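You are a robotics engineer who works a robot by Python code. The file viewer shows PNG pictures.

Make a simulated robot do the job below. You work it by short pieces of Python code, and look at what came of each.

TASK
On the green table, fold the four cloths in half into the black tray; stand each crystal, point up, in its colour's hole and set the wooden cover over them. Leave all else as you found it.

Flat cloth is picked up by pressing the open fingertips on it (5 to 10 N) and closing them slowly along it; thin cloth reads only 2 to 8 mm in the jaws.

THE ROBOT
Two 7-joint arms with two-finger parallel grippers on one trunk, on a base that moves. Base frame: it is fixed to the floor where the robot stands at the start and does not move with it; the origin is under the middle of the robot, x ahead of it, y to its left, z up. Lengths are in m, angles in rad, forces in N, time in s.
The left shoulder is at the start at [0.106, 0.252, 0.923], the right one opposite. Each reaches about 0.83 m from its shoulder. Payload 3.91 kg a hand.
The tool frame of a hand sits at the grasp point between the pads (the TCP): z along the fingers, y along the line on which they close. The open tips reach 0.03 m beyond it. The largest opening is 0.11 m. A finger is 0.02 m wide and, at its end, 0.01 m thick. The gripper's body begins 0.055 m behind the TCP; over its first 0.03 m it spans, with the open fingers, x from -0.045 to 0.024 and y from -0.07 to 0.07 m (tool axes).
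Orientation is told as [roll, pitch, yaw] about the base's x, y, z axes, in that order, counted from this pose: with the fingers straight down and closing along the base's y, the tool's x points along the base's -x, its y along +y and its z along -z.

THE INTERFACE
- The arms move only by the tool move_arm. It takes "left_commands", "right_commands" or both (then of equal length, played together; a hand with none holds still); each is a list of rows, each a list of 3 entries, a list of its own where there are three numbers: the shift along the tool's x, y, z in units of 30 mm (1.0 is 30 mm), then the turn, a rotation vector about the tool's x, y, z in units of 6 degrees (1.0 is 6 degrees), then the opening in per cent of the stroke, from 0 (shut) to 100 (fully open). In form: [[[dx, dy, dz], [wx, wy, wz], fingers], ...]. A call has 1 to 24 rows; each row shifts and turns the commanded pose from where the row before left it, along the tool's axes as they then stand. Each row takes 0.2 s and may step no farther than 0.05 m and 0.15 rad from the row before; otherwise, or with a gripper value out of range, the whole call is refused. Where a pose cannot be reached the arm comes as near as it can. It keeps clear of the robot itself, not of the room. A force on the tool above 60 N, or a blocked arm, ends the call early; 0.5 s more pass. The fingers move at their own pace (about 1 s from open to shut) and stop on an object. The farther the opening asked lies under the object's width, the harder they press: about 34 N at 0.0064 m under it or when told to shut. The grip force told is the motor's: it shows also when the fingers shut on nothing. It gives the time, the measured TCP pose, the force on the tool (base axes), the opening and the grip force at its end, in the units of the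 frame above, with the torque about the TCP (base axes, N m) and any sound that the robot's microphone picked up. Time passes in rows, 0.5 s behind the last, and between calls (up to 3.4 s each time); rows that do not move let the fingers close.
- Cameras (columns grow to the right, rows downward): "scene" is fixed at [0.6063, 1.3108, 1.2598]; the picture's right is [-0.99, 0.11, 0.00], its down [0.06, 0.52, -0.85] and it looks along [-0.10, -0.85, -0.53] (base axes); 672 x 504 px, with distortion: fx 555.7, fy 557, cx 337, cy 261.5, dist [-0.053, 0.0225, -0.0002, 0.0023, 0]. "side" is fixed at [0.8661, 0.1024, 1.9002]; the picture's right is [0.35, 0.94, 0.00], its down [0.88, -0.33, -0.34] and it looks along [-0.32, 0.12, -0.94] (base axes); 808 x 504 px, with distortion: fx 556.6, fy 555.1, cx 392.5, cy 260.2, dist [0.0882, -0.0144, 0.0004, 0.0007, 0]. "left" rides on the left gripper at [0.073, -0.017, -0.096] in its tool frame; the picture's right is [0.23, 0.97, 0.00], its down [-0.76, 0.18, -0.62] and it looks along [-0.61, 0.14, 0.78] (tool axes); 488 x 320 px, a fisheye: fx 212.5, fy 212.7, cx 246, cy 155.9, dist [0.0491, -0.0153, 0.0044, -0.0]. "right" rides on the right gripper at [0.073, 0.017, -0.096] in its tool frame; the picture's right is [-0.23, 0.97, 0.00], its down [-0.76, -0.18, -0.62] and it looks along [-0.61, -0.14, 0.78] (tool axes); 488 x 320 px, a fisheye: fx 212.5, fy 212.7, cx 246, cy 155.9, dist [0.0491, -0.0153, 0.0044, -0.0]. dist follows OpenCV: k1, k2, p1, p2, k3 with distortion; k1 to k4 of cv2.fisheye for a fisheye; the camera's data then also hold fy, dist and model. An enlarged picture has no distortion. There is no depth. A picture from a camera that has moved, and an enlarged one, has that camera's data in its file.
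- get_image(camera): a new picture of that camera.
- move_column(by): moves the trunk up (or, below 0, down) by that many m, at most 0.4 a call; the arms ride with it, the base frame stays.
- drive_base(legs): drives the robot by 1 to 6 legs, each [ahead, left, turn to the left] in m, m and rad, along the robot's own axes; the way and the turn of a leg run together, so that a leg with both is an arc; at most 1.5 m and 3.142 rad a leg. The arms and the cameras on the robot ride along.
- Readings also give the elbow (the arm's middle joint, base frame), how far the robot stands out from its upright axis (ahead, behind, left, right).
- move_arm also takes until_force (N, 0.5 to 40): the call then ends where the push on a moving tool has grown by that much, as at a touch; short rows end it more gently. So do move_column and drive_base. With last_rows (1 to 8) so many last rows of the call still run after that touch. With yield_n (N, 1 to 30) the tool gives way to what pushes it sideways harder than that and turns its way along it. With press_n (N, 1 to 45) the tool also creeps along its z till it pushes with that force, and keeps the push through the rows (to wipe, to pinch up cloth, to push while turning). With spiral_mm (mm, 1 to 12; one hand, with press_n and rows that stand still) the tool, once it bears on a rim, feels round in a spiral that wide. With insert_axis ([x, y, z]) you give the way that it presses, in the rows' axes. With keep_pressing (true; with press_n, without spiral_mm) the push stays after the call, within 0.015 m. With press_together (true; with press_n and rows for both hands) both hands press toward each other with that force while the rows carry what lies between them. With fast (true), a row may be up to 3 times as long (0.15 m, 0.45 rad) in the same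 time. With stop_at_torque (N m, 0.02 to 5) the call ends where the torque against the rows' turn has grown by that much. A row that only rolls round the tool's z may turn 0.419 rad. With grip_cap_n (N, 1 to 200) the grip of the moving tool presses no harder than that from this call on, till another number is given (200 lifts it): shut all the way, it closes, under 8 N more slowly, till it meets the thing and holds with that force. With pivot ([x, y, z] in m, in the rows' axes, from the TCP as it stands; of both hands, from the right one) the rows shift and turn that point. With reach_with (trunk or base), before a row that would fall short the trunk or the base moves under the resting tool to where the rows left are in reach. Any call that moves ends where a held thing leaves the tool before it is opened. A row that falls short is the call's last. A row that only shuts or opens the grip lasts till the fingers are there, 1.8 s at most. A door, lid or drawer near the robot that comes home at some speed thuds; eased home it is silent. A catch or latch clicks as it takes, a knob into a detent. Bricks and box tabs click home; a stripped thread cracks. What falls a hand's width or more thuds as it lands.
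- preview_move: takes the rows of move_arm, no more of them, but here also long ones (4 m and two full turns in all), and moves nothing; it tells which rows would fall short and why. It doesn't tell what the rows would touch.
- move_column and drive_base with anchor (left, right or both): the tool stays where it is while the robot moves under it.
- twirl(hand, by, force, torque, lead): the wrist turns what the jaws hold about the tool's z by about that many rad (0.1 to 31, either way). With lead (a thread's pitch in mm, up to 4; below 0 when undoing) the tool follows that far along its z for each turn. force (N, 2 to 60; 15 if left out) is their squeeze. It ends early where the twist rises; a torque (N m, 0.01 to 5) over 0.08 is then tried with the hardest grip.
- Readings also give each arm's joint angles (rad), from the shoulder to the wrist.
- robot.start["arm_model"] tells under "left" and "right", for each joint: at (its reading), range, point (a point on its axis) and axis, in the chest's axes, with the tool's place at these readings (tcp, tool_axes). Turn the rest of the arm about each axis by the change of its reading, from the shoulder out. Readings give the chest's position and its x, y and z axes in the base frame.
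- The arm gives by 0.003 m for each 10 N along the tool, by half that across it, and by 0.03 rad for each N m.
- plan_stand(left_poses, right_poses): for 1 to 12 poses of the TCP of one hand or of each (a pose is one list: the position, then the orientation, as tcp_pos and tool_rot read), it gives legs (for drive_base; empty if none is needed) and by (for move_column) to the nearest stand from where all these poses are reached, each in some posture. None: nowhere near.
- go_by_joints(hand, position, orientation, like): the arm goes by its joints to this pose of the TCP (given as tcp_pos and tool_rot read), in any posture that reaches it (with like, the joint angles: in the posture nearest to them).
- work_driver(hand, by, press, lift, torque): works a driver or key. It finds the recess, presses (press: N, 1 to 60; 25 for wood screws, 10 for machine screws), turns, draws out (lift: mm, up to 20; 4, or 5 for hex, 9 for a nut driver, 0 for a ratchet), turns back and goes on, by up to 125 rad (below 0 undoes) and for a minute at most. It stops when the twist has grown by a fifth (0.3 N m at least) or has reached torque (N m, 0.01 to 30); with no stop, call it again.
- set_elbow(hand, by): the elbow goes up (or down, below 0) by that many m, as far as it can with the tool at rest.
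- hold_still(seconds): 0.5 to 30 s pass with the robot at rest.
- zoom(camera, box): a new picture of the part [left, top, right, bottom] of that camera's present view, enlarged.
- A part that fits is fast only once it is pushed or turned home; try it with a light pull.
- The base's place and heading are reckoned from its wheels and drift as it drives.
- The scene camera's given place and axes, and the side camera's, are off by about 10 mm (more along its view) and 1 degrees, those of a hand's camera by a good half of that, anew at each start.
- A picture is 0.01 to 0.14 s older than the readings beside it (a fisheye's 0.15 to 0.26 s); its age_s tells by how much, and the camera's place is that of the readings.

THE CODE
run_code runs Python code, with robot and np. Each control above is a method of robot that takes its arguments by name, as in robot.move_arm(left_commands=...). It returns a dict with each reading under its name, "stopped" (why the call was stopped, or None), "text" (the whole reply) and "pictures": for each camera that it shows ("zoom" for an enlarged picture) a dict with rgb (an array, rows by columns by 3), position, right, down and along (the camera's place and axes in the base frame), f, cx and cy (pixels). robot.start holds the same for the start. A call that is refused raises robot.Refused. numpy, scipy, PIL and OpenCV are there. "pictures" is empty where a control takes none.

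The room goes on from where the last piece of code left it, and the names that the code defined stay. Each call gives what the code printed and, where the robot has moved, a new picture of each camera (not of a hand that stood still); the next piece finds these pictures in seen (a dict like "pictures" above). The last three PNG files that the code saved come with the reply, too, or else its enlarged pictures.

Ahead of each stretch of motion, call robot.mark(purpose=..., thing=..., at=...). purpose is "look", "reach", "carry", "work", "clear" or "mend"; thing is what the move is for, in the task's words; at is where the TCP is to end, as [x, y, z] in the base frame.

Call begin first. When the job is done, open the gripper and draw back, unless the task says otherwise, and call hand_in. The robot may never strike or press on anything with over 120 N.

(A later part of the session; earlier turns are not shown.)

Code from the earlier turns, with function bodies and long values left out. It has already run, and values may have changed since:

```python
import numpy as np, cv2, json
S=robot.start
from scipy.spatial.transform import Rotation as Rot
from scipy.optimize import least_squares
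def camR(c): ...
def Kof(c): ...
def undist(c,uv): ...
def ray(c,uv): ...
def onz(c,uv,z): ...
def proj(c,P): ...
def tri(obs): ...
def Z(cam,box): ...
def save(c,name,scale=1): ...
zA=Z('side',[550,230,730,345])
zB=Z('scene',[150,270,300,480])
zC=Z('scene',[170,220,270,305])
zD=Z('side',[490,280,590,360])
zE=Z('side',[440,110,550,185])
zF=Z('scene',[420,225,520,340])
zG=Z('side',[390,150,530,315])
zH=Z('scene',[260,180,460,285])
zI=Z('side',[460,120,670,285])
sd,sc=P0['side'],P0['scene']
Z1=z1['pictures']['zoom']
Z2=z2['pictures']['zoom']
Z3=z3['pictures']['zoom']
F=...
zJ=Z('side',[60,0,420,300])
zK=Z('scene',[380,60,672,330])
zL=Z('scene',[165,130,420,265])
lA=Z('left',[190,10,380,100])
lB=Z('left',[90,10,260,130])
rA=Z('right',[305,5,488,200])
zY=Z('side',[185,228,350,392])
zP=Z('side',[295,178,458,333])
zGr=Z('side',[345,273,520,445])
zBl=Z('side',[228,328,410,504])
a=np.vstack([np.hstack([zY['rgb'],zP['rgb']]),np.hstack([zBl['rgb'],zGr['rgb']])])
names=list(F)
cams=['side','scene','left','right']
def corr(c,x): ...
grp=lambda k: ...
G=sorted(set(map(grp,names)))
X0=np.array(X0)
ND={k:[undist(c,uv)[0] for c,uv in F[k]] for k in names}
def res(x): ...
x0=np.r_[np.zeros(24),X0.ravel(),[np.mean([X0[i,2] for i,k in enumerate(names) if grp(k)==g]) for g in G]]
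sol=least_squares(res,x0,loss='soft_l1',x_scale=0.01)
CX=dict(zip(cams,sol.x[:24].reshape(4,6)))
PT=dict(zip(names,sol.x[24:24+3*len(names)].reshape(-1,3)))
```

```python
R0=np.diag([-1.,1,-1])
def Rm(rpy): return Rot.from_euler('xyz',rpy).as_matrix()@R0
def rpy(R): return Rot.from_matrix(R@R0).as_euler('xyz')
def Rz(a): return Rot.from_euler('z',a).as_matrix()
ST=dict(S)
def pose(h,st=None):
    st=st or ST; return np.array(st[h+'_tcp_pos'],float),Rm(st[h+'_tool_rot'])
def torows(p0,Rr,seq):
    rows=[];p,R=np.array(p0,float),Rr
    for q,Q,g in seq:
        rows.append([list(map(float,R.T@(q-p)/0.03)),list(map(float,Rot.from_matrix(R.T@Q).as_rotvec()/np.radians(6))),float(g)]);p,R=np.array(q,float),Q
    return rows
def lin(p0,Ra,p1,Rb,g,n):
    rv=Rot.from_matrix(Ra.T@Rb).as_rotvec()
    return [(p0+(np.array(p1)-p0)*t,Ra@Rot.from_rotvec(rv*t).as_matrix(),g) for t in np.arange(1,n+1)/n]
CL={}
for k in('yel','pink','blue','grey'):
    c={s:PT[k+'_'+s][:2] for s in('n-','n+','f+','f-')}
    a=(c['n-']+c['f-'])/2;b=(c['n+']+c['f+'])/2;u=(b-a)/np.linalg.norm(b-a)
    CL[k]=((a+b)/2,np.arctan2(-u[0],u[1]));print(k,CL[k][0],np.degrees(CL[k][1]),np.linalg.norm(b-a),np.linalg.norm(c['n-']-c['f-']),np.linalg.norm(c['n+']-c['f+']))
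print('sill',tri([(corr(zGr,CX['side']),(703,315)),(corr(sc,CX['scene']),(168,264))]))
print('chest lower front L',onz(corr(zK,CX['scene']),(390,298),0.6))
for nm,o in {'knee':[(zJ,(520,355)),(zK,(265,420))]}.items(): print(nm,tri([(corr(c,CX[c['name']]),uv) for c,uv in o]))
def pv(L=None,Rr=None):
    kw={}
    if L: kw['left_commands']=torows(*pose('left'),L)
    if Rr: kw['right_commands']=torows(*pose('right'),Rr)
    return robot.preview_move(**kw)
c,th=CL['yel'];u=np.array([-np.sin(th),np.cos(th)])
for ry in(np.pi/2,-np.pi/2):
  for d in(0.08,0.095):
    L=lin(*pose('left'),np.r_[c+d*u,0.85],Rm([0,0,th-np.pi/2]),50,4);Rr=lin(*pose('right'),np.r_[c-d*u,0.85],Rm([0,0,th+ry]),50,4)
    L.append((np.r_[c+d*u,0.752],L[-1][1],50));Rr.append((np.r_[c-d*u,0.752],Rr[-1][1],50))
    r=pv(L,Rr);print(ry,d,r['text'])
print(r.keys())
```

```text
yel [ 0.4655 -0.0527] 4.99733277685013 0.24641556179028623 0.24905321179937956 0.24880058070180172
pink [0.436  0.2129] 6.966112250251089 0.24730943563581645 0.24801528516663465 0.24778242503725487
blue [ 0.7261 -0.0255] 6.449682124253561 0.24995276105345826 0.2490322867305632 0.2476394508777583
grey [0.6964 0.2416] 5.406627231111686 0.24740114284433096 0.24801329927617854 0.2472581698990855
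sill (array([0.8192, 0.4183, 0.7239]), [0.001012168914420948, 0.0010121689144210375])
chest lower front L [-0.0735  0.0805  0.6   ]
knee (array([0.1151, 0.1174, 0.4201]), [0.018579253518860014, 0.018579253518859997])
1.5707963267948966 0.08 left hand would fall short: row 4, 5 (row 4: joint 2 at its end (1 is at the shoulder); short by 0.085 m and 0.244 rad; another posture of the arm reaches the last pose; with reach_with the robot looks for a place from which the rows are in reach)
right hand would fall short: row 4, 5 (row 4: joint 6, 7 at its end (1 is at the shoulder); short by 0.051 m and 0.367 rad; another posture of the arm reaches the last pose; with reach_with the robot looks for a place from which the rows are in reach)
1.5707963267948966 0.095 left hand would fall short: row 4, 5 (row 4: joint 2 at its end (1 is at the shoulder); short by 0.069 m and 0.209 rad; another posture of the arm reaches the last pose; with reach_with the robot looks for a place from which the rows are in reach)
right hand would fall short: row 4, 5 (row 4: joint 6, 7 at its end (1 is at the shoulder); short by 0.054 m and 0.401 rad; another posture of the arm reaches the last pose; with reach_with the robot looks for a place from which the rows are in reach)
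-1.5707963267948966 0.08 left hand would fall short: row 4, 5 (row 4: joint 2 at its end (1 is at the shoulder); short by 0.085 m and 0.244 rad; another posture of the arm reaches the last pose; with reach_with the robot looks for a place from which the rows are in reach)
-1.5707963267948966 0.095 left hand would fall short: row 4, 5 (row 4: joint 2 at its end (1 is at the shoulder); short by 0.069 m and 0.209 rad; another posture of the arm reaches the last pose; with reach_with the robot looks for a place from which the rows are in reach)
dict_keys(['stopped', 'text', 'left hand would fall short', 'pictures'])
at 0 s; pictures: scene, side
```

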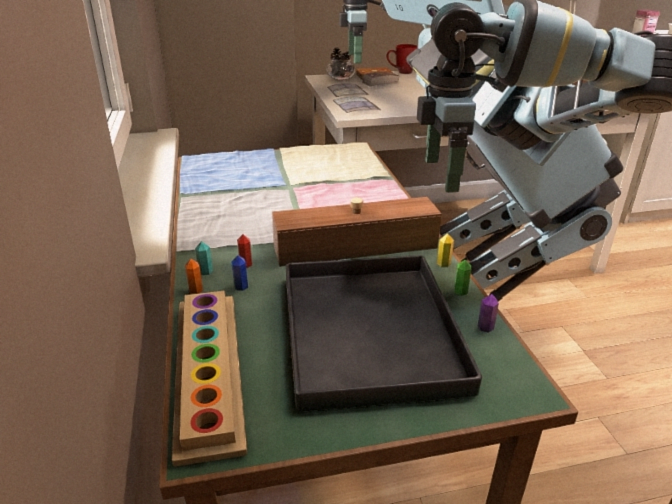

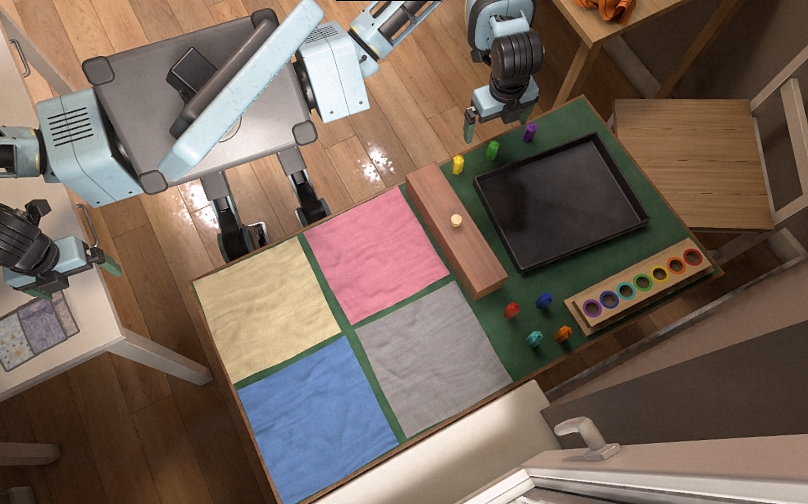

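```python
AM=S['arm_model']
def rod(a,t):
    K=np.array([[0,-a[2],a[1]],[a[2],0,-a[0]],[-a[1],a[0],0]]);return np.eye(3)+np.sin(t)*K+(1-np.cos(t))*K@K
MD={h:dict(at=np.array(AM[h]['at']),rg=np.array(AM[h]['range']),pt=np.array(AM[h]['point']),ax=np.array([np.array(a)/np.linalg.norm(a) for a in AM[h]['axis']]),tcp=np.array(AM[h]['tcp']),R=Rot.from_matrix(np.array(AM[h]['tool_axes']).T).as_matrix()) for h in('left','right')}
CH0=(np.array([0.0928,0,0.9361]),np.array(S['chest axes']).T)
def chest(b=(0,0,0),ch=None):
    ch=ch or CH0; return Rz(b[2])@ch[0]+np.array([b[0],b[1],0]),Rz(b[2])@ch[1]
def fk(h,q,C):
    m=MD[h];R=C[1].copy();t=C[0].copy();pts=[];axs=[]
    for i in range(7):
        pts.append(R@m['pt'][i]+t);axs.append(R@m['ax'][i]);Q=rod(m['ax'][i],q[i]-m['at'][i]);t=t+R@(m['pt'][i]-Q@m['pt'][i]);R=R@Q
    return R@m['tcp']+t,R@m['R'],np.array(pts),np.array(axs)
def ik(h,p,Rt,C,q0,it=60,cen=0.0):
    m=MD[h];q=np.array(q0,float);lo,hi=m['rg'].T
    for _ in range(it):
        P,R,pts,axs=fk(h,q,C);e=np.r_[p-P,0.3*Rot.from_matrix(Rt@R.T).as_rotvec()]
        J=np.vstack([np.cross(axs,P-pts).T,0.3*axs.T]);Ji=J.T@np.linalg.inv(J@J.T+1e-4*np.eye(6));dq=Ji@e
        if cen: 
            s=(q-(lo+hi)/2)/((hi-lo)/2);dq+=(np.eye(7)-Ji@J)@(-cen*s**5)
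        elif np.linalg.norm(e)<2e-4: break
        q=np.clip(q+dq*min(1,0.4/max(1e-9,abs(dq).max())),lo,hi)
    P,R,pts,axs=fk(h,q,C);return q,np.linalg.norm(np.r_[p-P,0.3*Rot.from_matrix(Rt@R.T).as_rotvec()]),pts
for h in('left','right'): print(fk(h,S[h+'_joint angles'],chest((-0.0022,0,0)))[:3])
rng=np.random.default_rng(0)
def allik(h,p,Rt,C,n=25,cen=0.3):
    out=[]
    for _ in range(n):
        q,e,pts=ik(h,p,Rt,C,rng.uniform(*MD[h]['rg'].T),80,cen);q,e,pts=ik(h,p,Rt,C,q,20)
        if e<1e-3 and not any(abs(q-o[0]).max()<0.25 for o in out): out.append((q,pts[3],np.min(np.minimum(q-MD[h]['rg'][:,0],MD[h]['rg'][:,1]-q))))
    return out
for h,sg,yw in(('left',1,-1),('right',-1,1),('right',-1,-1)):
    print(h,yw)
    for o in allik(h,np.r_[c+sg*0.09*u,0.752],Rm([0,0,th+yw*np.pi/2]),chest()): print(np.round(o[0],2),np.round(o[1],2),round(o[2],2))
```

```text
(array([0.3408, 0.5174, 0.9493]), array([[-1.    , -0.0038, -0.0064],
       [-0.0038,  1.    , -0.0025],
       [ 0.0064, -0.0025, -1.    ]]), array([[0.1059, 0.182 , 0.9233],
       [0.1059, 0.252 , 0.9233],
       [0.0776, 0.3368, 0.9676],
       [0.0397, 0.5393, 1.0805],
       [0.1376, 0.5498, 1.1101],
       [0.342 , 0.5179, 1.1392],
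       [0.3416, 0.5177, 1.0842]]))
(array([ 0.3715, -0.3183,  0.9619]), array([[-1.    , -0.0002,  0.007 ],
       [-0.0002,  1.    , -0.0014],
       [-0.007 , -0.0014, -1.    ]]), array([[ 0.1059, -0.182 ,  0.9233],
       [ 0.1059, -0.252 ,  0.9233],
       [ 0.1067, -0.3337,  0.9806],
       [ 0.1345, -0.5157,  1.1265],
       [ 0.2199, -0.4631,  1.1489],
       [ 0.3702, -0.318 ,  1.1519],
       [ 0.3705, -0.3181,  1.0969]]))
left -1
[ 1.9   0.28 -1.12  1.94  1.34 -2.01  0.05] [0.42 0.32 0.82] 0.0
right 1
[-0.41  2.54  1.08  2.06 -1.31  1.22  2.8 ] [ 0.37 -0.42  1.04] 0.02
[ 2.36  0.68 -1.62  2.06 -1.5   1.55  2.86] [ 0.38 -0.44  0.95] 0.14
[ 2.3   0.68 -1.55  2.06  1.61 -1.59 -0.28] [ 0.39 -0.44  0.93] 0.41
[-0.51  2.51  1.21  2.06  1.77 -1.32 -0.31] [ 0.38 -0.43  1.01] 0.06
right -1
[ 2.33  0.68 -1.58  2.06 -1.52  1.57 -0.28] [ 0.39 -0.44  0.94] 0.44
[ 2.33  0.68 -1.58  2.06  1.62 -1.58  2.86] [ 0.39 -0.44  0.94] 0.14
[-0.44  2.53  1.13  2.06  1.8  -1.25  2.81] [ 0.38 -0.42  1.03] 0.04
[-0.49  2.51  1.18  2.06 -1.36  1.29 -0.32] [ 0.38 -0.42  1.02] 0.05
at 0 s; pictures: none, as the robot has not moved
```

```python
def marg(h,q): return float(np.min(np.minimum(q-MD[h]['rg'][:,0],MD[h]['rg'][:,1]-q)))
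QN={'left':np.array([2.3,0.68,-1.55,2.06,1.6,-1.6,0.2]),'right':np.array([2.3,0.68,-1.55,2.06,1.6,-1.6,-0.28])}
def best(h,p,R,b,q0=None):
    C=chest(b);q,e,pts=ik(h,p,R,C,QN[h] if q0 is None else q0,50,0.15);q,e,pts=ik(h,p,R,C,q,20)
    return q,(marg(h,q) if e<1.5e-3 else -e),pts[3]
def pair(c,th,tipz,tilt=0,d=0.085):
    # c: xy of the midpoint between the two hands' fingertips; tilt>0: fingers point forward
    u=np.array([-np.sin(th),np.cos(th),0]);T=Rot.from_rotvec(-tilt*u).as_matrix();o={}
    for h,s in(('left',1),('right',-1)):
        R=T@Rm([0,0,th-s*np.pi/2]);o[h]=(np.r_[c[:2],tipz]+s*d*u-0.03*R[:,2],R)
    return o
def pm(o,b): return min(best(h,*o[h],b)[1] for h in o)
o=pair(*CL['yel'],0.722)
for h in o: print(best(h,*o[h],(0,0,0)))
tg={k:[pair(*CL[k],0.722)] for k in CL}
tg['tray']=[pair([0.56,0.645],0.01,0.86,0.2),pair([0.44,0.645],0.01,0.74,0.5),pair([0.56,0.645],0.01,0.95,0.2)]
ys=np.arange(-0.1,0.66,0.075)
for hd in(0.0,0.11):
  for bx in(0.0,0.06,0.12):
    print('hd',hd,'x',bx,np.round(ys,2))
    for k in tg: print('  %5s'%k,np.round([min(pm(o,(bx,by,hd)) for o in tg[k]) for by in ys],2))
```

```text
(array([ 2.3278,  0.3544, -1.5779,  1.932 ,  1.6284, -1.5636,  0.0935]), 0.44355735608611013, array([0.4301, 0.3394, 0.9424]))
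(array([ 2.3054,  0.6662, -1.5546,  2.0554,  1.6154, -1.5918, -0.2681]), 0.41528139844675604, array([ 0.3881, -0.4341,  0.9342]))
hd 0.0 x 0.0 [-0.1  -0.03  0.05  0.12  0.2   0.28  0.35  0.43  0.5   0.57  0.65]
    yel [ 0.41  0.42  0.4   0.37  0.14 -0.08 -0.16 -0.42 -0.53 -0.48 -0.72]
   pink [-0.04  0.2   0.22  0.25  0.35  0.35  0.3   0.28  0.04 -0.14 -0.21]
   blue [-0.03 -0.01 -0.02 -0.05 -0.12 -0.2  -0.27 -0.34 -0.4  -0.47 -0.51]
   grey [-0.23 -0.16 -0.08 -0.02  0.33  0.38  0.08 -0.06 -0.15 -0.22 -0.29]
   tray [-0.76 -0.69 -0.58 -0.49 -0.4  -0.33 -0.25 -0.04 -0.04 -0.01  0.08]
hd 0.0 x 0.06 [-0.1  -0.03  0.05  0.12  0.2   0.28  0.35  0.43  0.5   0.57  0.65]
    yel [ 0.2   0.28  0.2   0.17  0.15 -0.06 -0.21 -0.28 -0.52 -0.63 -0.71]
   pink [-0.03  0.04  0.01  0.05  0.16  0.15  0.08  0.09  0.03 -0.13 -0.24]
   blue [ 0.36  0.39  0.39  0.12 -0.07 -0.17 -0.24 -0.29 -0.3  -0.55 -0.64]
   grey [-0.2  -0.11 -0.06  0.33  0.4   0.4   0.39  0.11 -0.05 -0.16 -0.18]
   tray [-0.8  -0.68 -0.58 -0.49 -0.45 -0.33 -0.08 -0.14 -0.14 -0.1  -0.04]
hd 0.0 x 0.12 [-0.1  -0.03  0.05  0.12  0.2   0.28  0.35  0.43  0.5   0.57  0.65]
    yel [ 0.01  0.09 -0.   -0.01  0.01 -0.06 -0.2  -0.31 -0.48 -0.61 -0.71]
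   pink [-0.04 -0.07 -0.08 -0.06 -0.01 -0.02 -0.05 -0.05 -0.01 -0.13 -0.26]
   blue [ 0.4   0.41  0.4   0.33  0.03 -0.25 -0.28 -0.41 -0.49 -0.57 -0.65]
   grey [-0.26 -0.1   0.21  0.4   0.41  0.41  0.4   0.27 -0.03 -0.28 -0.37]
   tray [-0.78 -0.65 -0.57 -0.48 -0.41 -0.19 -0.17 -0.28 -0.26 -0.17 -0.09]
hd 0.11 x 0.0 [-0.1  -0.03  0.05  0.12  0.2   0.28  0.35  0.43  0.5   0.57  0.65]
    yel [ 0.43  0.37  0.3   0.23 -0.01 -0.17 -0.23 -0.47 -0.61 -0.67 -0.63]
   pink [ 0.11  0.34  0.32  0.36  0.35  0.24  0.2   0.13 -0.07 -0.22 -0.29]
   blue [-0.   -0.02 -0.06 -0.12 -0.19 -0.26 -0.32 -0.35 -0.55 -0.64 -0.72]
   grey [-0.16 -0.09 -0.03  0.34  0.38  0.05 -0.06 -0.14 -0.21 -0.26 -0.26]
   tray [-0.74 -0.62 -0.52 -0.41 -0.34 -0.27 -0.04  0.01  0.    0.07 -0.01]
hd 0.11 x 0.06 [-0.1  -0.03  0.05  0.12  0.2   0.28  0.35  0.43  0.5   0.57  0.65]
    yel [ 0.31  0.17  0.09  0.08  0.01 -0.14 -0.25 -0.35 -0.56 -0.65 -0.79]
   pink [ 0.1   0.13  0.11  0.15  0.16  0.04 -0.01  0.01 -0.06 -0.2  -0.32]
   blue [ 0.39  0.39  0.16 -0.07 -0.14 -0.19 -0.35 -0.48 -0.56 -0.64 -0.72]
   grey [-0.14 -0.02  0.28  0.4   0.4   0.39  0.16 -0.19 -0.1  -0.35 -0.44]
   tray [-0.71 -0.65 -0.51 -0.41 -0.37 -0.11 -0.05 -0.09 -0.09 -0.05 -0.08]
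hd 0.11 x 0.12 [-0.1  -0.03  0.05  0.12  0.2   0.28  0.35  0.43  0.5   0.57  0.65]
    yel [ 0.12 -0.01 -0.05 -0.05 -0.02 -0.13 -0.26 -0.38 -0.52 -0.64 -0.76]
   pink [ 0.03 -0.03 -0.04 -0.02 -0.   -0.06 -0.09 -0.08 -0.07 -0.19 -0.32]
   blue [ 0.41  0.4   0.37  0.11 -0.08 -0.32 -0.41 -0.49 -0.57 -0.65 -0.73]
   grey [-0.22  0.13  0.39  0.41  0.41  0.4   0.32  0.06 -0.09 -0.35 -0.28]
   tray [-0.75 -0.63 -0.5  -0.47 -0.36 -0.13 -0.14 -0.21 -0.19 -0.13 -0.13]
at 0 s; pictures: none, as the robot has not moved
```

```python
ys=np.arange(0.35,0.7,0.075)
for hd in(0.0,0.15,0.3):
  for bx in(-0.15,-0.1,-0.05):
    print('hd',hd,'x',bx,np.round(ys,2),np.round([min(pm(o,(bx,by,hd)) for o in tg['tray']) for by in ys],2))
SD=corr(sd,CX['side']);SC=corr(sc,CX['scene'])
for z in(0.45,0.6,0.75): print('wood table corner',onz(SD,(589,43),z),onz(SD,(550,0),z),onz(SD,(690,0),z))
print('leg foot',onz(SD,(553,108),0),'chair',onz(SD,(615,100),0.45),onz(SD,(690,232),0.45))
print('desk corner',tri([(SD,(125,335)),(SC,(335,122))]))
zM=Z('side',[500,0,808,200]);zN=Z('left',[330,0,488,200]);zO=Z('scene',[60,90,260,300])
```

```text
hd 0.0 x -0.15 [0.35 0.42 0.5  0.57 0.65] [-0.18 -0.11 -0.05 -0.01  0.2 ]
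hd 0.0 x -0.1 [0.35 0.42 0.5  0.57 0.65] [-0.15 -0.15 -0.01  0.19  0.2 ]
hd 0.0 x -0.05 [0.35 0.42 0.5  0.57 0.65] [-0.23 -0.08  0.07  0.13  0.19]
hd 0.15 x -0.15 [0.35 0.42 0.5  0.57 0.65] [-0.1  -0.04 -0.   -0.01 -0.03]
hd 0.15 x -0.1 [0.35 0.42 0.5  0.57 0.65] [-0.08 -0.    0.19  0.18  0.17]
hd 0.15 x -0.05 [0.35 0.42 0.5  0.57 0.65] [-0.07  0.18  0.18  0.17  0.08]
hd 0.3 x -0.15 [0.35 0.42 0.5  0.57 0.65] [-0.05 -0.04 -0.04 -0.05 -0.1 ]
hd 0.3 x -0.1 [0.35 0.42 0.5  0.57 0.65] [-0.01  0.17  0.17 -0.   -0.04]
hd 0.3 x -0.05 [0.35 0.42 0.5  0.57 0.65] [ 0.17  0.17  0.16  0.09 -0.03]
wood table corner [-0.0763  1.1136  0.45  ] [-0.2752  1.0769  0.45  ] [-0.0993  1.4744  0.45  ]
wood table corner [0.0211 1.0087 0.6   ] [-0.1573  0.9758  0.6   ] [0.0004 1.3323 0.6   ]
wood table corner [0.1184 0.9039 0.75  ] [-0.0394  0.8747  0.75  ] [0.1002 1.1902 0.75  ]
leg foot [-0.1441  1.1567  0.    ] chair [0.1405 1.0878 0.45  ] [0.597  1.0653 0.45  ]
desk corner (array([ 0.4246, -0.3399,  0.7412]), [0.002557428389508244, 0.002557428389508271])
at 0 s; pictures: 029_zoom.png, 030_zoom.png, 031_zoom.png
```

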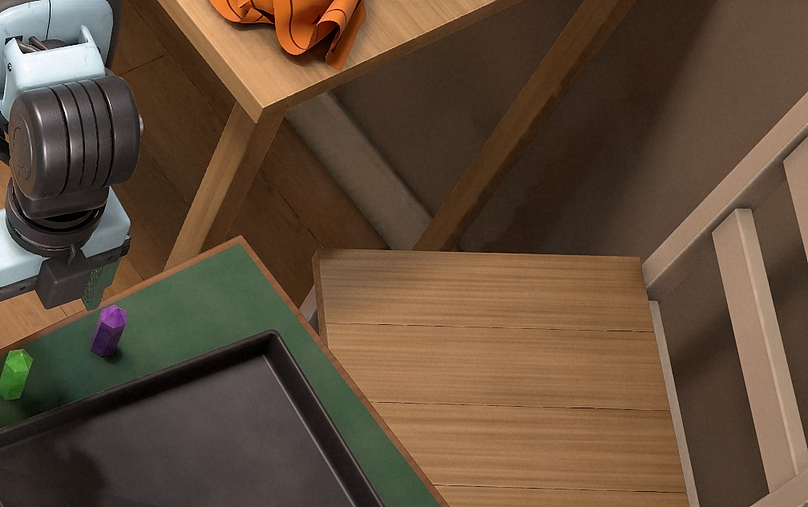

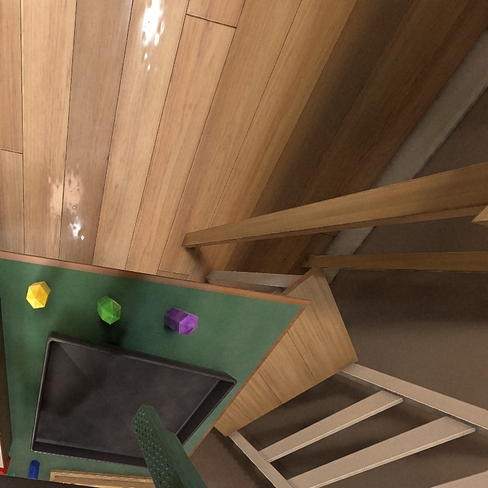

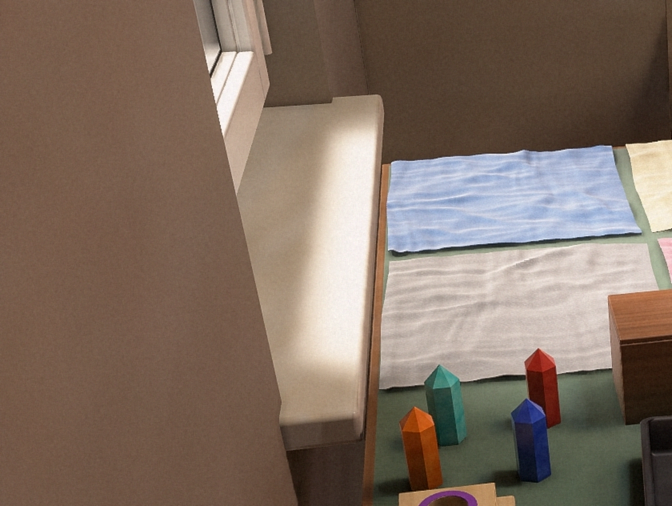

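```python
print('wood corner',tri([(corr(zM,CX['side']),(262,112)),(corr(zN,CX['left']),(473,215))]))
def pair(c,th,tipz,tilt=0,d=0.09):
    u=np.array([-np.sin(th),np.cos(th),0]);T=Rot.from_rotvec(-tilt*u).as_matrix();o={}
    for h,s in(('left',1),('right',-1)):
        R=T@Rm([0,0,th-np.pi/2]);o[h]=(np.r_[c[:2],tipz]+s*d*u-0.03*R[:,2],R)
    return o
QN['right']=np.array([2.33,0.68,-1.58,2.06,-1.52,1.57,-0.28])
for cc in([0.38,0.0],[0.40,0.02],[0.36,0.03]):
  for d in(0.09,0.075,0.06):
    o=pair(cc,0.0,0.78,0,d)
    r=pv(lin(*pose('left'),*o['left'],45,5),lin(*pose('right'),*o['right'],45,5));print(cc,d,r['text'][:330])
o=pair(*CL['yel'],0.80)
for h in o:
    q,m,e=best(h,*o[h],(0,0,0));print(h,q,m,e);q0=np.array(S[h+'_joint angles'])
    for t in np.linspace(0,1,7):
        P,R,pts,_=fk(h,q0+(q-q0)*t,chest());print('  ',P,R[:,2],pts[3])
```

```text
wood corner (array([0.1303, 0.9055, 0.7566]), [0.000956601167828192, 0.0009566011678282732])
[0.38, 0.0] 0.09 left hand would fall short: row 5 (row 5: joint 2 at its end (1 is at the shoulder); short by 0.012 m and 0.035 rad; another posture of the arm reaches the last pose; with reach_with the robot looks for a place from which the rows are in reach)
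right hand would fall short: row 5 (row 5: joint 2 at its end (1 is at the shoulder);
[0.38, 0.0] 0.075 left hand would fall short: row 5 (row 5: joint 2 at its end (1 is at the shoulder); short by 0.028 m and 0.087 rad; another posture of the arm reaches the last pose; with reach_with the robot looks for a place from which the rows are in reach)
right hand would fall short: row 5 (row 5: joint 2 at its end (1 is at the shoulder);
[0.38, 0.0] 0.06 left hand would fall short: row 5 (row 5: joint 2 at its end (1 is at the shoulder); short by 0.043 m and 0.14 rad; another posture of the arm reaches the last pose; with reach_with the robot looks for a place from which the rows are in reach)
right hand would fall short: row 5 (row 5: joint 2 at its end (1 is at the shoulder); 
[0.4, 0.02] 0.09 right hand would fall short: row 5 (row 5: joint 2 at its end (1 is at the shoulder); short by 0.037 m and 0.192 rad; another posture of the arm reaches the last pose; with reach_with the robot looks for a place from which the rows are in reach)
[0.4, 0.02] 0.075 left hand would fall short: row 5 (row 5: joint 2 at its end (1 is at the shoulder); short by 0.006 m and 0.017 rad; another posture of the arm reaches the last pose; with reach_with the robot looks for a place from which the rows are in reach)
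right hand would fall short: row 5 (row 5: joint 2 at its end (1 is at the shoulder);
[0.4, 0.02] 0.06 left hand would fall short: row 5 (row 5: joint 2 at its end (1 is at the shoulder); short by 0.022 m and 0.07 rad; another posture of the arm reaches the last pose; with reach_with the robot looks for a place from which the rows are in reach)
right hand would fall short: row 4, 5 (row 4: joint 2 at its end (1 is at the shoulder
[0.36, 0.03] 0.09 right hand would fall short: row 5 (row 5: joint 2 at its end (1 is at the shoulder); short by 0.049 m and 0.244 rad; another posture of the arm reaches the last pose; with reach_with the robot looks for a place from which the rows are in reach)
[0.36, 0.03] 0.075 right hand would fall short: row 5 (row 5: joint 2 at its end (1 is at the shoulder); short by 0.064 m and 0.314 rad; another posture of the arm reaches the last pose; with reach_with the robot looks for a place from which the rows are in reach)
[0.36, 0.03] 0.06 left hand would fall short: row 5 (row 5: joint 2 at its end (1 is at the shoulder); short by 0.013 m and 0.052 rad; another posture of the arm reaches the last pose; with reach_with the robot looks for a place from which the rows are in reach)
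right hand would fall short: row 4, 5 (row 4: joint 2 at its end (1 is at the shoulde
left [ 2.4609  0.3623 -1.4865  1.9     1.7919 -1.6551  0.071 ] 0.35207177363221276 [0.4234 0.3421 0.9875]
   [0.343  0.5174 0.9493] [-0.0064 -0.0025 -1.    ] [0.0419 0.5393 1.0805]
   [0.378  0.4959 0.8805] [ 0.0171 -0.2282 -0.9735] [0.0769 0.5771 0.9938]
   [0.4283 0.4303 0.8336] [-0.0167 -0.3795 -0.9251] [0.1459 0.584  0.9254]
   [0.4723 0.3332 0.8158] [-0.0868 -0.4296 -0.8989] [0.234  0.5598 0.8899]
   [0.4926 0.2231 0.8198] [-0.143  -0.3702 -0.9179] [0.3215 0.5073 0.893 ]
   [0.4846 0.1191 0.8294] [-0.1269 -0.2153 -0.9683] [0.3894 0.4323 0.9299]
   [0.4577 0.037  0.83  ] [ 0.     -0.0001 -1.    ] [0.4234 0.3421 0.9875]
right [ 2.4746  0.668  -1.5094  2.0135 -1.3418  1.6707 -0.296 ] 0.33643566719370077 [ 0.3816 -0.4346  0.9824]
   [ 0.3737 -0.3183  0.9619] [ 0.007  -0.0014 -1.    ] [ 0.1367 -0.5157  1.1265]
   [ 0.3758 -0.377   0.9386] [ 0.0726  0.1922 -0.9787] [ 0.102  -0.5616  1.0489]
   [ 0.3922 -0.3861  0.895 ] [ 0.0817  0.3707 -0.9252] [ 0.1158 -0.5834  0.9655]
   [ 0.423  -0.3453  0.8572] [ 0.0232  0.4774 -0.8784] [ 0.173  -0.5792  0.9041]
   [ 0.4517 -0.2721  0.8384] [-0.0648  0.4601 -0.8855] [ 0.254  -0.5502  0.8851]
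   [ 0.4662 -0.195   0.8326] [-0.0981  0.2945 -0.9506] [ 0.3318 -0.5001  0.9144]
   [ 0.4734 -0.1423  0.83  ] [ 0.      0.0001 -1.    ] [ 0.3816 -0.4346  0.9824]
at 0 s; pictures: scene, side
```

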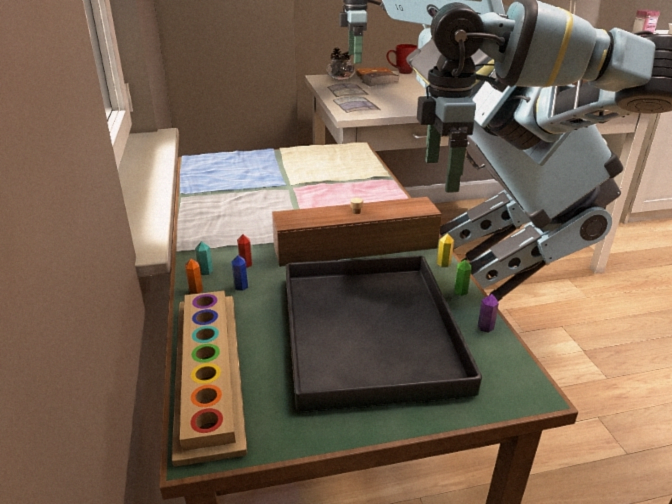

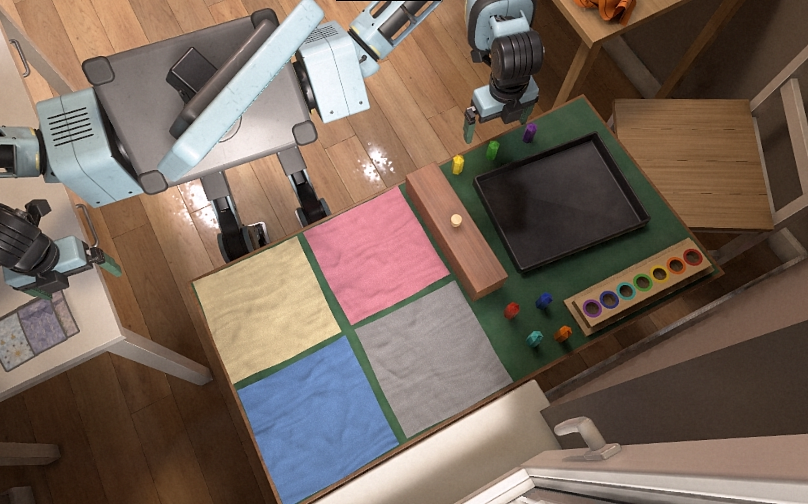

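```python
print('jar',onz(SC,(342,78),0.74),'mug',onz(SC,(405,72),0.74))
o=pair(*CL['yel'],0.89)
QQ={}
for h in o:
    q,m,e=best(h,*o[h],(0,0,0));QQ[h]=q;print(h,q,m,e);q0=np.array(S[h+'_joint angles'])
    for t in np.linspace(0,1,7):
        P,R,pts,_=fk(h,q0+(q-q0)*t,chest());print('  ',P,R[:,2],pts[3])
```

```text
jar [ 0.3409 -0.8945  0.74  ] mug [ 0.0719 -0.9739  0.74  ]
left [ 2.6029  0.3332 -1.3878  1.7759  1.9488 -1.7807  0.0288] 0.22641769533771106 [0.4124 0.333  1.035 ]
   [0.343  0.5174 0.9493] [-0.0064 -0.0025 -1.    ] [0.0419 0.5393 1.0805]
   [0.378  0.4958 0.8937] [ 0.0362 -0.253  -0.9668] [0.0762 0.5774 0.9924]
   [0.4302 0.4326 0.862 ] [ 0.0081 -0.4229 -0.9061] [0.1481 0.5837 0.9264]
   [0.4765 0.3388 0.8612] [-0.0692 -0.4815 -0.8737] [0.2397 0.5582 0.8989]
   [0.498  0.2304 0.8824] [-0.137  -0.4178 -0.8981] [0.3277 0.5037 0.9146]
   [0.4888 0.1249 0.9074] [-0.1278 -0.2453 -0.961 ] [0.3902 0.4261 0.9658]
   [0.4577 0.037  0.92  ] [ 0.     -0.0001 -1.    ] [0.4124 0.333  1.035 ]
right [ 2.6295  0.6275 -1.4333  1.8875 -1.174   1.8007 -0.331 ] 0.20639388217416887 [ 0.375  -0.4233  1.0285]
   [ 0.3737 -0.3183  0.9619] [ 0.007  -0.0014 -1.    ] [ 0.1367 -0.5157  1.1265]
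   [ 0.3733 -0.3773  0.9516] [ 0.0849  0.2161 -0.9727] [ 0.0992 -0.5623  1.047 ]
   [ 0.3894 -0.3885  0.9207] [ 0.0991  0.4152 -0.9043] [ 0.1159 -0.5837  0.9629]
   [ 0.4225 -0.3505  0.8971] [ 0.0328  0.5312 -0.8467] [ 0.1792 -0.5781  0.9064]
   [ 0.4538 -0.2791  0.8945] [-0.068   0.5081 -0.8586] [ 0.2642 -0.5465  0.8994]
   [ 0.469  -0.2008  0.9057] [-0.1048  0.3227 -0.9407] [ 0.3386 -0.493   0.9453]
   [ 0.4734 -0.1423  0.92  ] [ 0.      0.0001 -1.    ] [ 0.375  -0.4233  1.0285]
at 0 s; pictures: none, as the robot has not moved
```

```python
def upd(r,show=True):
    for k,v in r.items():
        if k not in('pictures','text'): ST[k]=v
    if show: print(r['text'])
    return r
o=pair(*CL['yel'],0.93)
for h in('right','left'):
    q,m,e=best(h,*o[h],(0,0,0));print(h,q,m)
    robot.mark(purpose='reach',thing='yellow cloth',at=o[h][0].tolist())
    try: r=upd(robot.go_by_joints(hand=h,position=o[h][0].tolist(),orientation=rpy(o[h][1]).tolist(),like=q.tolist()))
    except robot.Refused as ex: print('refused',ex);break
```

```text
right [ 2.697   0.5999 -1.4088  1.807  -1.1138  1.8623 -0.3531] 0.14481778921204747
time: 6.0
left_tcp_pos: [0.3407, 0.5174, 0.949]
left_tool_rot: [-0.004, 0.007, 0.004]
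left_force: [0.3, 0.6, 1.0]
left_torque: [-0.08, 0.04, 0.01]
left_grip_width: 0.11
left_grip_force: 0.1
left_joint angles: [1.26, 2.136, -0.291, 1.923, 2.14, -1.709, 0.152]
left_elbow: [0.0389, 0.538, 1.0827]
right_tcp_pos: [0.4731, -0.1427, 0.9601]
right_tool_rot: [0.002, -0.002, -1.485]
right_force: [-0.1, 0.0, 0.1]
right_torque: [0.0, 0.0, 0.0]
right_grip_width: 0.11
right_grip_force: 0.1
right_joint angles: [2.702, 0.599, -1.415, 1.799, -1.115, 1.862, -0.358]
right_elbow: [0.3689, -0.415, 1.0499]
trunk travel left (down, up): [-0.184, 0.331]
robot x, y, heading: [-0.0022, 0.0002, -0.0]
stands out: [0.54, 0.32, 0.61, 0.48]
chest position: [0.0907, 0.0, 0.9358]
chest axes: [[0.7666, 0.0, -0.6421], [0.0, 1.0, 0.0], [0.6421, 0.0, 0.7666]]
left [ 2.6656  0.3119 -1.3518  1.6957  2.005  -1.8418  0.0028] 0.16535128844426095
time: 10.7
left_tcp_pos: [0.4577, 0.0373, 0.9598]
left_tool_rot: [-0.002, 0.0, -1.487]
left_force: [-0.4, 0.5, 0.7]
left_torque: [-0.08, -0.05, 0.01]
left_grip_width: 0.11
left_grip_force: 0.0
left_joint angles: [2.669, 0.312, -1.361, 1.688, 2.005, -1.838, -0.01]
left_elbow: [0.403, 0.326, 1.057]
right_tcp_pos: [0.473, -0.1422, 0.9599]
right_tool_rot: [0.002, -0.002, -1.484]
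right_force: [-0.1, 0.1, -0.1]
right_torque: [-0.01, -0.01, 0.0]
right_grip_width: 0.11
right_grip_force: 0.1
right_joint angles: [2.698, 0.597, -1.415, 1.801, -1.119, 1.859, -0.36]
right_elbow: [0.3689, -0.415, 1.0499]
trunk travel left (down, up): [-0.184, 0.331]
robot x, y, heading: [-0.0022, 0.0002, -0.0]
stands out: [0.54, 0.32, 0.39, 0.48]
chest position: [0.0901, -0.0, 0.9369]
chest axes: [[0.7674, 0.0, -0.6412], [0.0, 1.0, -0.0001], [0.6412, 0.0001, 0.7674]]
at 11 s; pictures: scene, right, left, side
```

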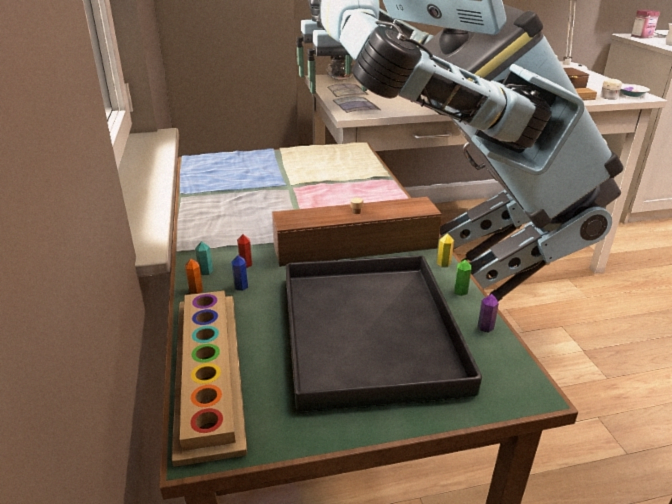

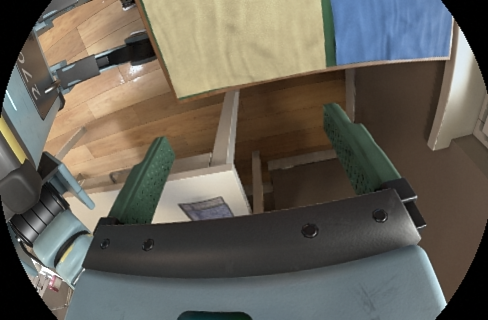

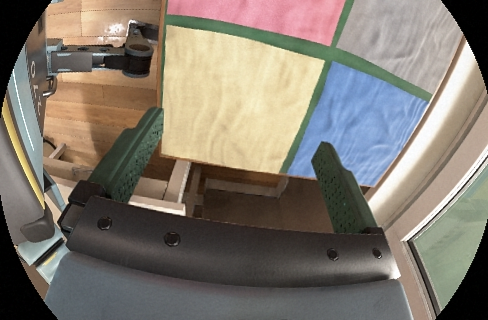

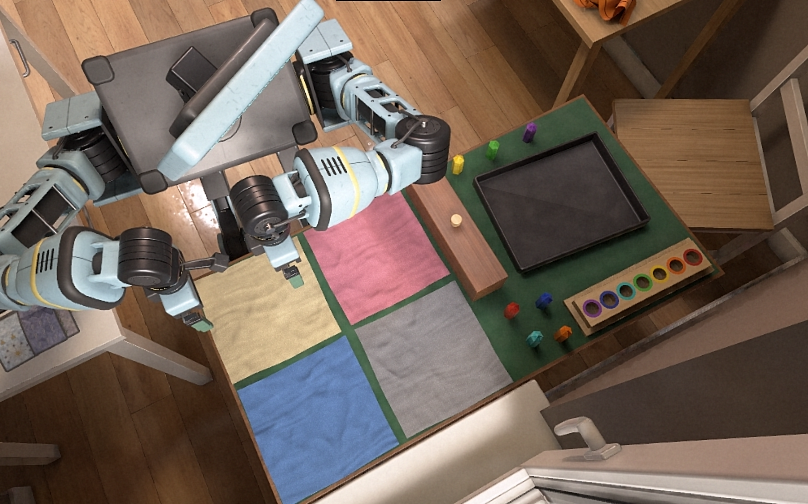

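```python
def overlay(c,pts,name=None,scale=2,col=(255,0,0)):
    a=cv2.resize(c['rgb'],None,fx=scale,fy=scale,interpolation=cv2.INTER_CUBIC).copy()
    for uv in proj(c,pts):
        if np.all(np.abs(uv)<5000): cv2.drawMarker(a,tuple(int(round((v+0.5)*scale-0.5)) for v in uv),col,cv2.MARKER_CROSS,9,1)
    if name: save(a,name)
    return a
def tips(h,w=None,st=None):
    p,R=pose(h,st);w=(st or ST)[h+'_grip_width'] if w is None else w
    return np.array([p+R@np.array([sx*0.01,sy*w/2,0.03]) for sx in(-1,1) for sy in(-1,1)])
cp=np.array([PT[k] for k in PT if grp(k)=='cl'])
l1=Z('left',[130,5,350,185]);r1=Z('right',[130,0,360,170]);ST1=dict(ST)
a=overlay(l1,np.vstack([cp,tips('left')]));b=overlay(r1,np.vstack([cp,tips('right')]));save(a,'l.png');save(b,'r.png')
print(l1['f'],r1['f'])
```

```text
360.8 337.0
at 11 s; pictures: l.png, r.png
```

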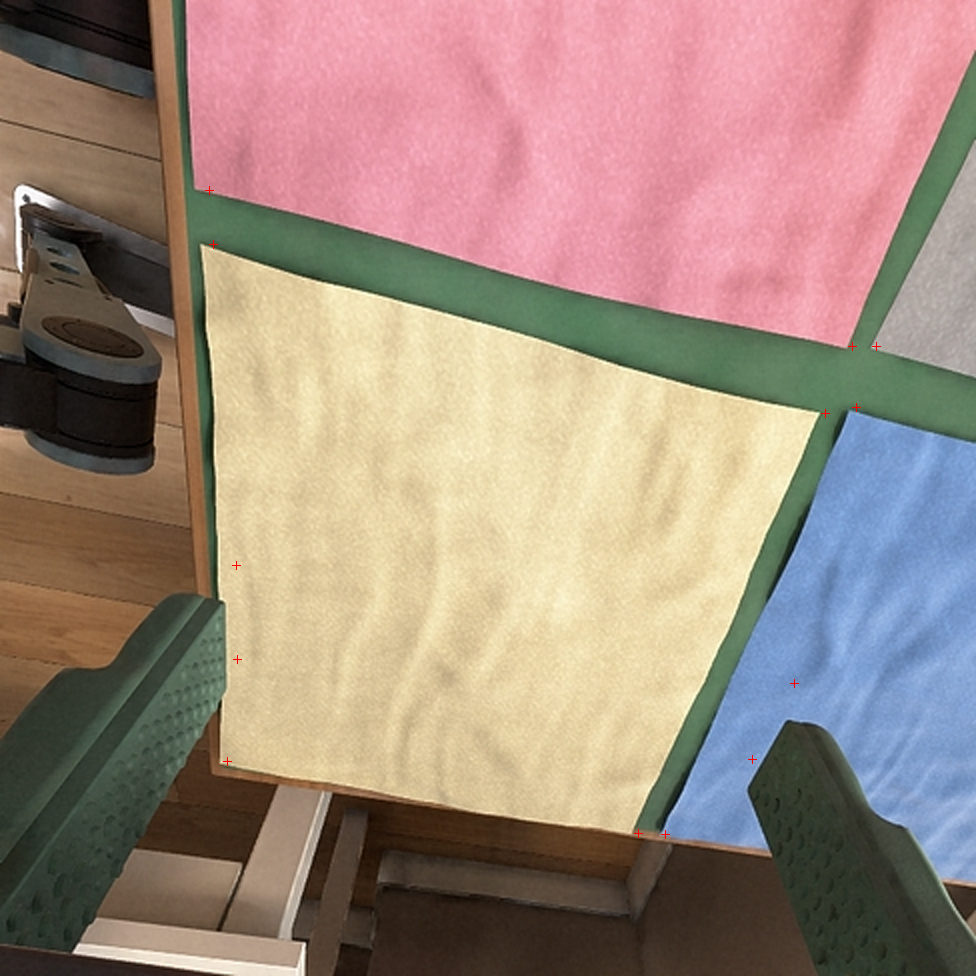

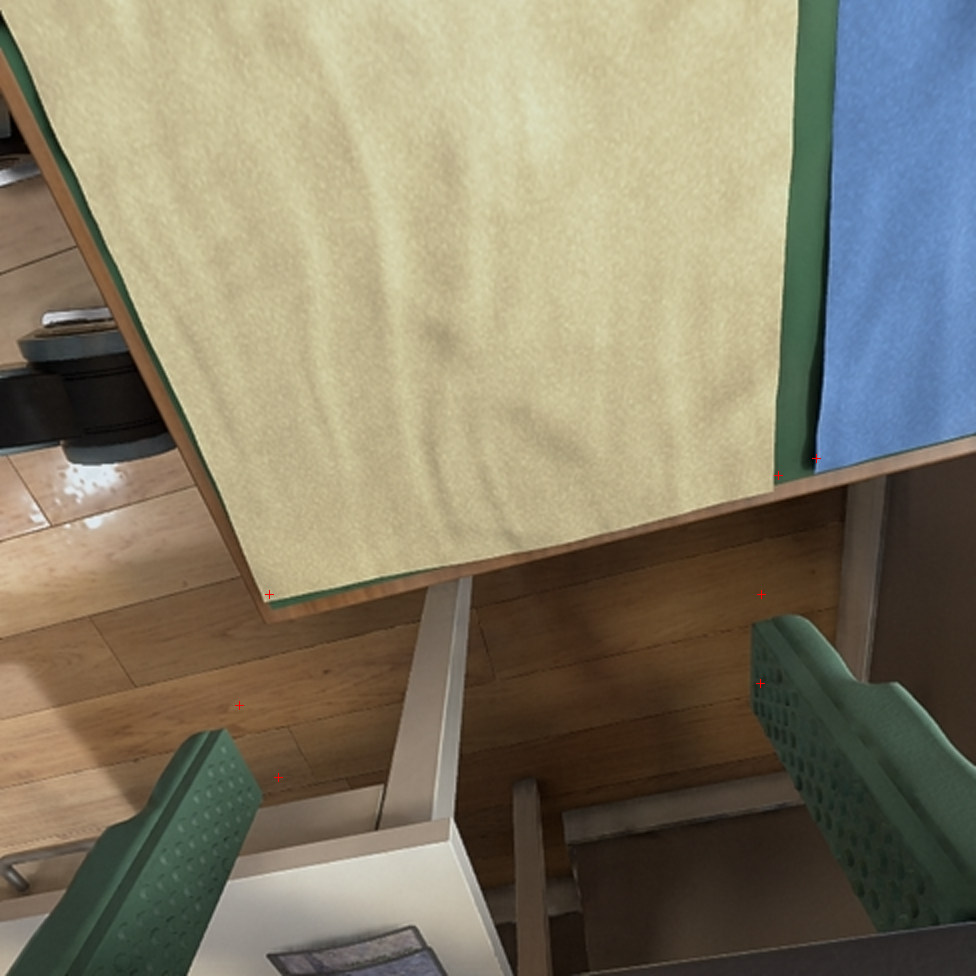

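```python
def px(uv,s=2): return (np.array(uv,float)+0.5)/s-0.5
for h,c,pp in(('left',l1,[(223,601),(226,702),(790,720),(749,790)]),('right',r1,[(222,729),(263,795),(752,622),(752,715)])):
    p,R=pose(h)
    for uv,sy in zip(pp,(-1,-1,1,1)):
        o_,d_=ray(c,px(uv));o_=R.T@(o_-p);d_=R.T@d_
        print(h,o_+d_*(sy*0.055-o_[1])/d_[1])
for nm,c,dd in(('l',l1,{'n+':(201,244),'f+':(819,412),'n-':(221,764),'f-':(633,832)}),('r',r1,{'n-':(264,602),'f-':(774,491)})):
    for k,uv in dd.items(): print(nm,k,onz(c,px(uv),0.7255)-PT['yel_'+k])
o=pair(*CL['yel'],0.722)
print(pv(lin(*pose('left'),*o['left'],45,5),lin(*pose('right'),*o['right'],45,5))['text'])
```

```text
left [ 0.0064 -0.055   0.0224]
left [-0.0154 -0.055   0.0227]
left [0.0046 0.055  0.0245]
left [-0.0147  0.055   0.025 ]
right [ 0.0108 -0.055   0.0195]
right [-0.0078 -0.055   0.0205]
right [0.0014 0.055  0.0358]
right [-0.0216  0.055   0.0354]
l n+ [-0.0044 -0.0014 -0.0006]
l f+ [-0.0037 -0.0002  0.0021]
l n- [-0.0035 -0.0042 -0.001 ]
l f- [-0.0029 -0.001  -0.001 ]
r n- [-0.0044 -0.0038 -0.001 ]
r f- [-0.0006 -0.0071 -0.001 ]
every row is in reach
at 11 s; pictures: scene, side
```

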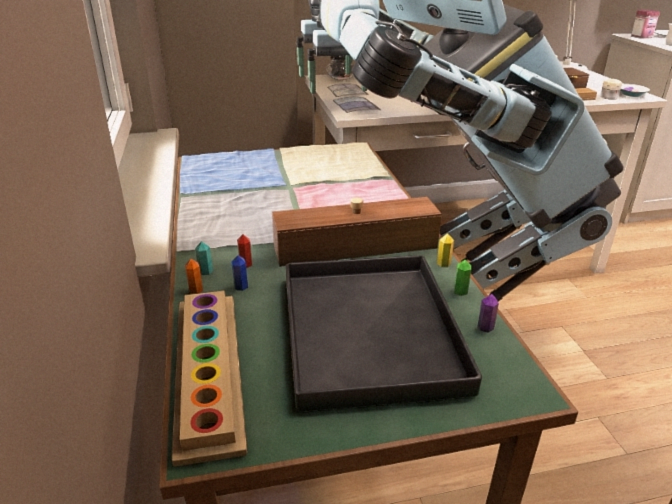

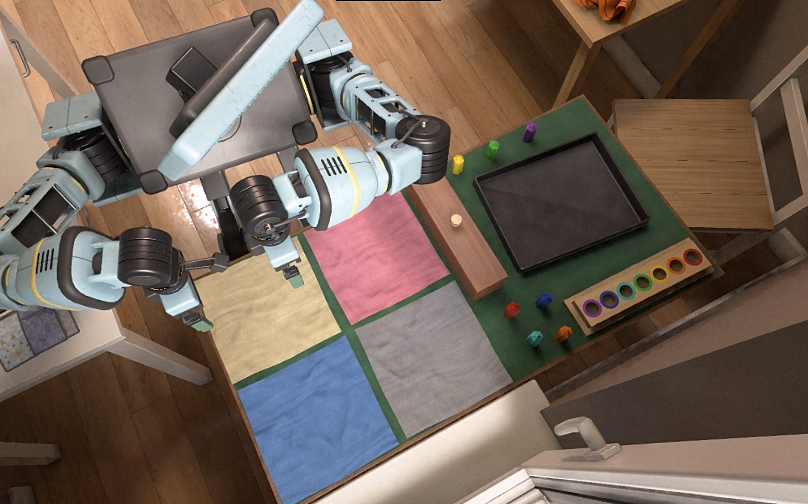

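```python
from scipy.interpolate import PchipInterpolator
from scipy.spatial.transform import Slerp
def plan(wp,vmax=0.04,wmax=0.12,n=None,ease=True):
    # wp: {hand:[(p,R,grip),...]} waypoints after the present pose; returns {hand:[(p,R,g)...]}
    W={}
    for h,l in wp.items():
        p,R=pose(h);W[h]=[(p,R,GR[h])]+[(np.array(a,float),b,g) for a,b,g in l]
    m=len(next(iter(W.values())))
    seg=[max(max(np.linalg.norm(w[i+1][0]-w[i][0])/vmax,Rot.from_matrix(w[i][1].T@w[i+1][1]).magnitude()/wmax,0.3) for w in W.values()) for i in range(m-1)]
    s=np.r_[0,np.cumsum(seg)];T=s[-1]
    if n is None: n=int(min(24,np.ceil(T+(1.5 if ease else 0))))
    t=np.arange(n+1)
    if ease and n>2:
        v=np.ones(n);v[0]=0.6;v[-1]=0.35
        if n>3: v[-2]=0.75
        t=np.r_[0,np.cumsum(v)]
    t=(t/t[-1]*T)[1:].clip(0,T);out={}
    for h,w in W.items():
        P=PchipInterpolator(s,np.array([x[0] for x in w]))(t);Rs=Slerp(s,Rot.from_matrix([x[1] for x in w]))(t).as_matrix()
        g=np.interp(t,s,[x[2] for x in w]);out[h]=list(zip(P,Rs,g))
    return out
GR={'left':100,'right':100}
def kwrows(sq): return {h+'_commands':torows(*pose(h),s) for h,s in sq.items()}
def brief(r):
    for k in r:
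        if k.endswith(('tcp_pos','tool_rot','_force','grip_width','_torque','angles')) or k in('stopped','time','robot x, y, heading'): 
            if r[k] is not None and (k.split('_')[0] in SHOW or k.split('_')[0] not in('left','right')): print(k,r[k],end='; ' if not k.endswith('angles') else '\n')
    ex=[l for l in r['text'].split('\n') if not l.startswith(('left_','right_','time','trunk travel','robot x','stands out','chest '))]
    print('\n',ex)
SHOW=('left','right')
def run(sq,check=True,**kw):
    k=kwrows(sq)
    if check:
        t=robot.preview_move(**k)['text']
        if not t.startswith('every row'): raise RuntimeError(t)
    r=upd(robot.move_arm(**k,**kw),False);brief(r)
    for h in sq: GR[h]=sq[h][-1][2]
    return r
def go(wp,vmax=0.04,wmax=0.12,n=None,ease=True,**kw): return run(plan(wp,vmax,wmax,n,ease),**kw)
def wps(os_,gs): return {h:[(o[h][0],o[h][1],g) for o,g in zip(os_,gs)] for h in('left','right')}
c=CL['yel'][0]+[-0.002,-0.002];th=CL['yel'][1]
o=pair(c,th,0.738)
robot.mark(purpose='reach',thing='yellow cloth',at=o['left'][0].tolist())
r=go(wps([pair(c,th,0.79),o],[45,45]))
l2=Z('left',[110,0,390,200]);r2=Z('right',[110,0,390,200]);ST2=dict(ST)
a=overlay(l2,np.vstack([cp,tips('left')]));b=overlay(r2,np.vstack([cp,tips('right')]));save(a,'l.png');save(b,'r.png')
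```

```text
time 12.4; left_tcp_pos [0.456, 0.0348, 0.7678]; left_tool_rot [0.005, 0.0, -1.48]; left_force [0.2, -0.1, 0.4]; left_torque [0.01, 0.03, 0.01]; left_grip_width 0.0493; left_grip_force 0.1; left_joint angles [2.384, 0.363, -1.585, 1.937, 1.676, -1.559, 0.094]
right_tcp_pos [0.4708, -0.144, 0.7678]; right_tool_rot [-0.003, 0.001, -1.485]; right_force [0.0, 0.2, 0.0]; right_torque [-0.03, 0.01, 0.01]; right_grip_width 0.0496; right_grip_force 0.1; right_joint angles [2.393, 0.684, -1.6, 2.056, -1.459, 1.567, -0.288]
robot x, y, heading [-0.0022, 0.0002, -0.0]; 
 ["left joints allow a turn about the tool's z of: [2.967, -3.142]", "right joints allow a turn about the tool's z of: [3.316, -2.618]"]
at 12 s; pictures: scene, right, left, side, l.png, r.png
```

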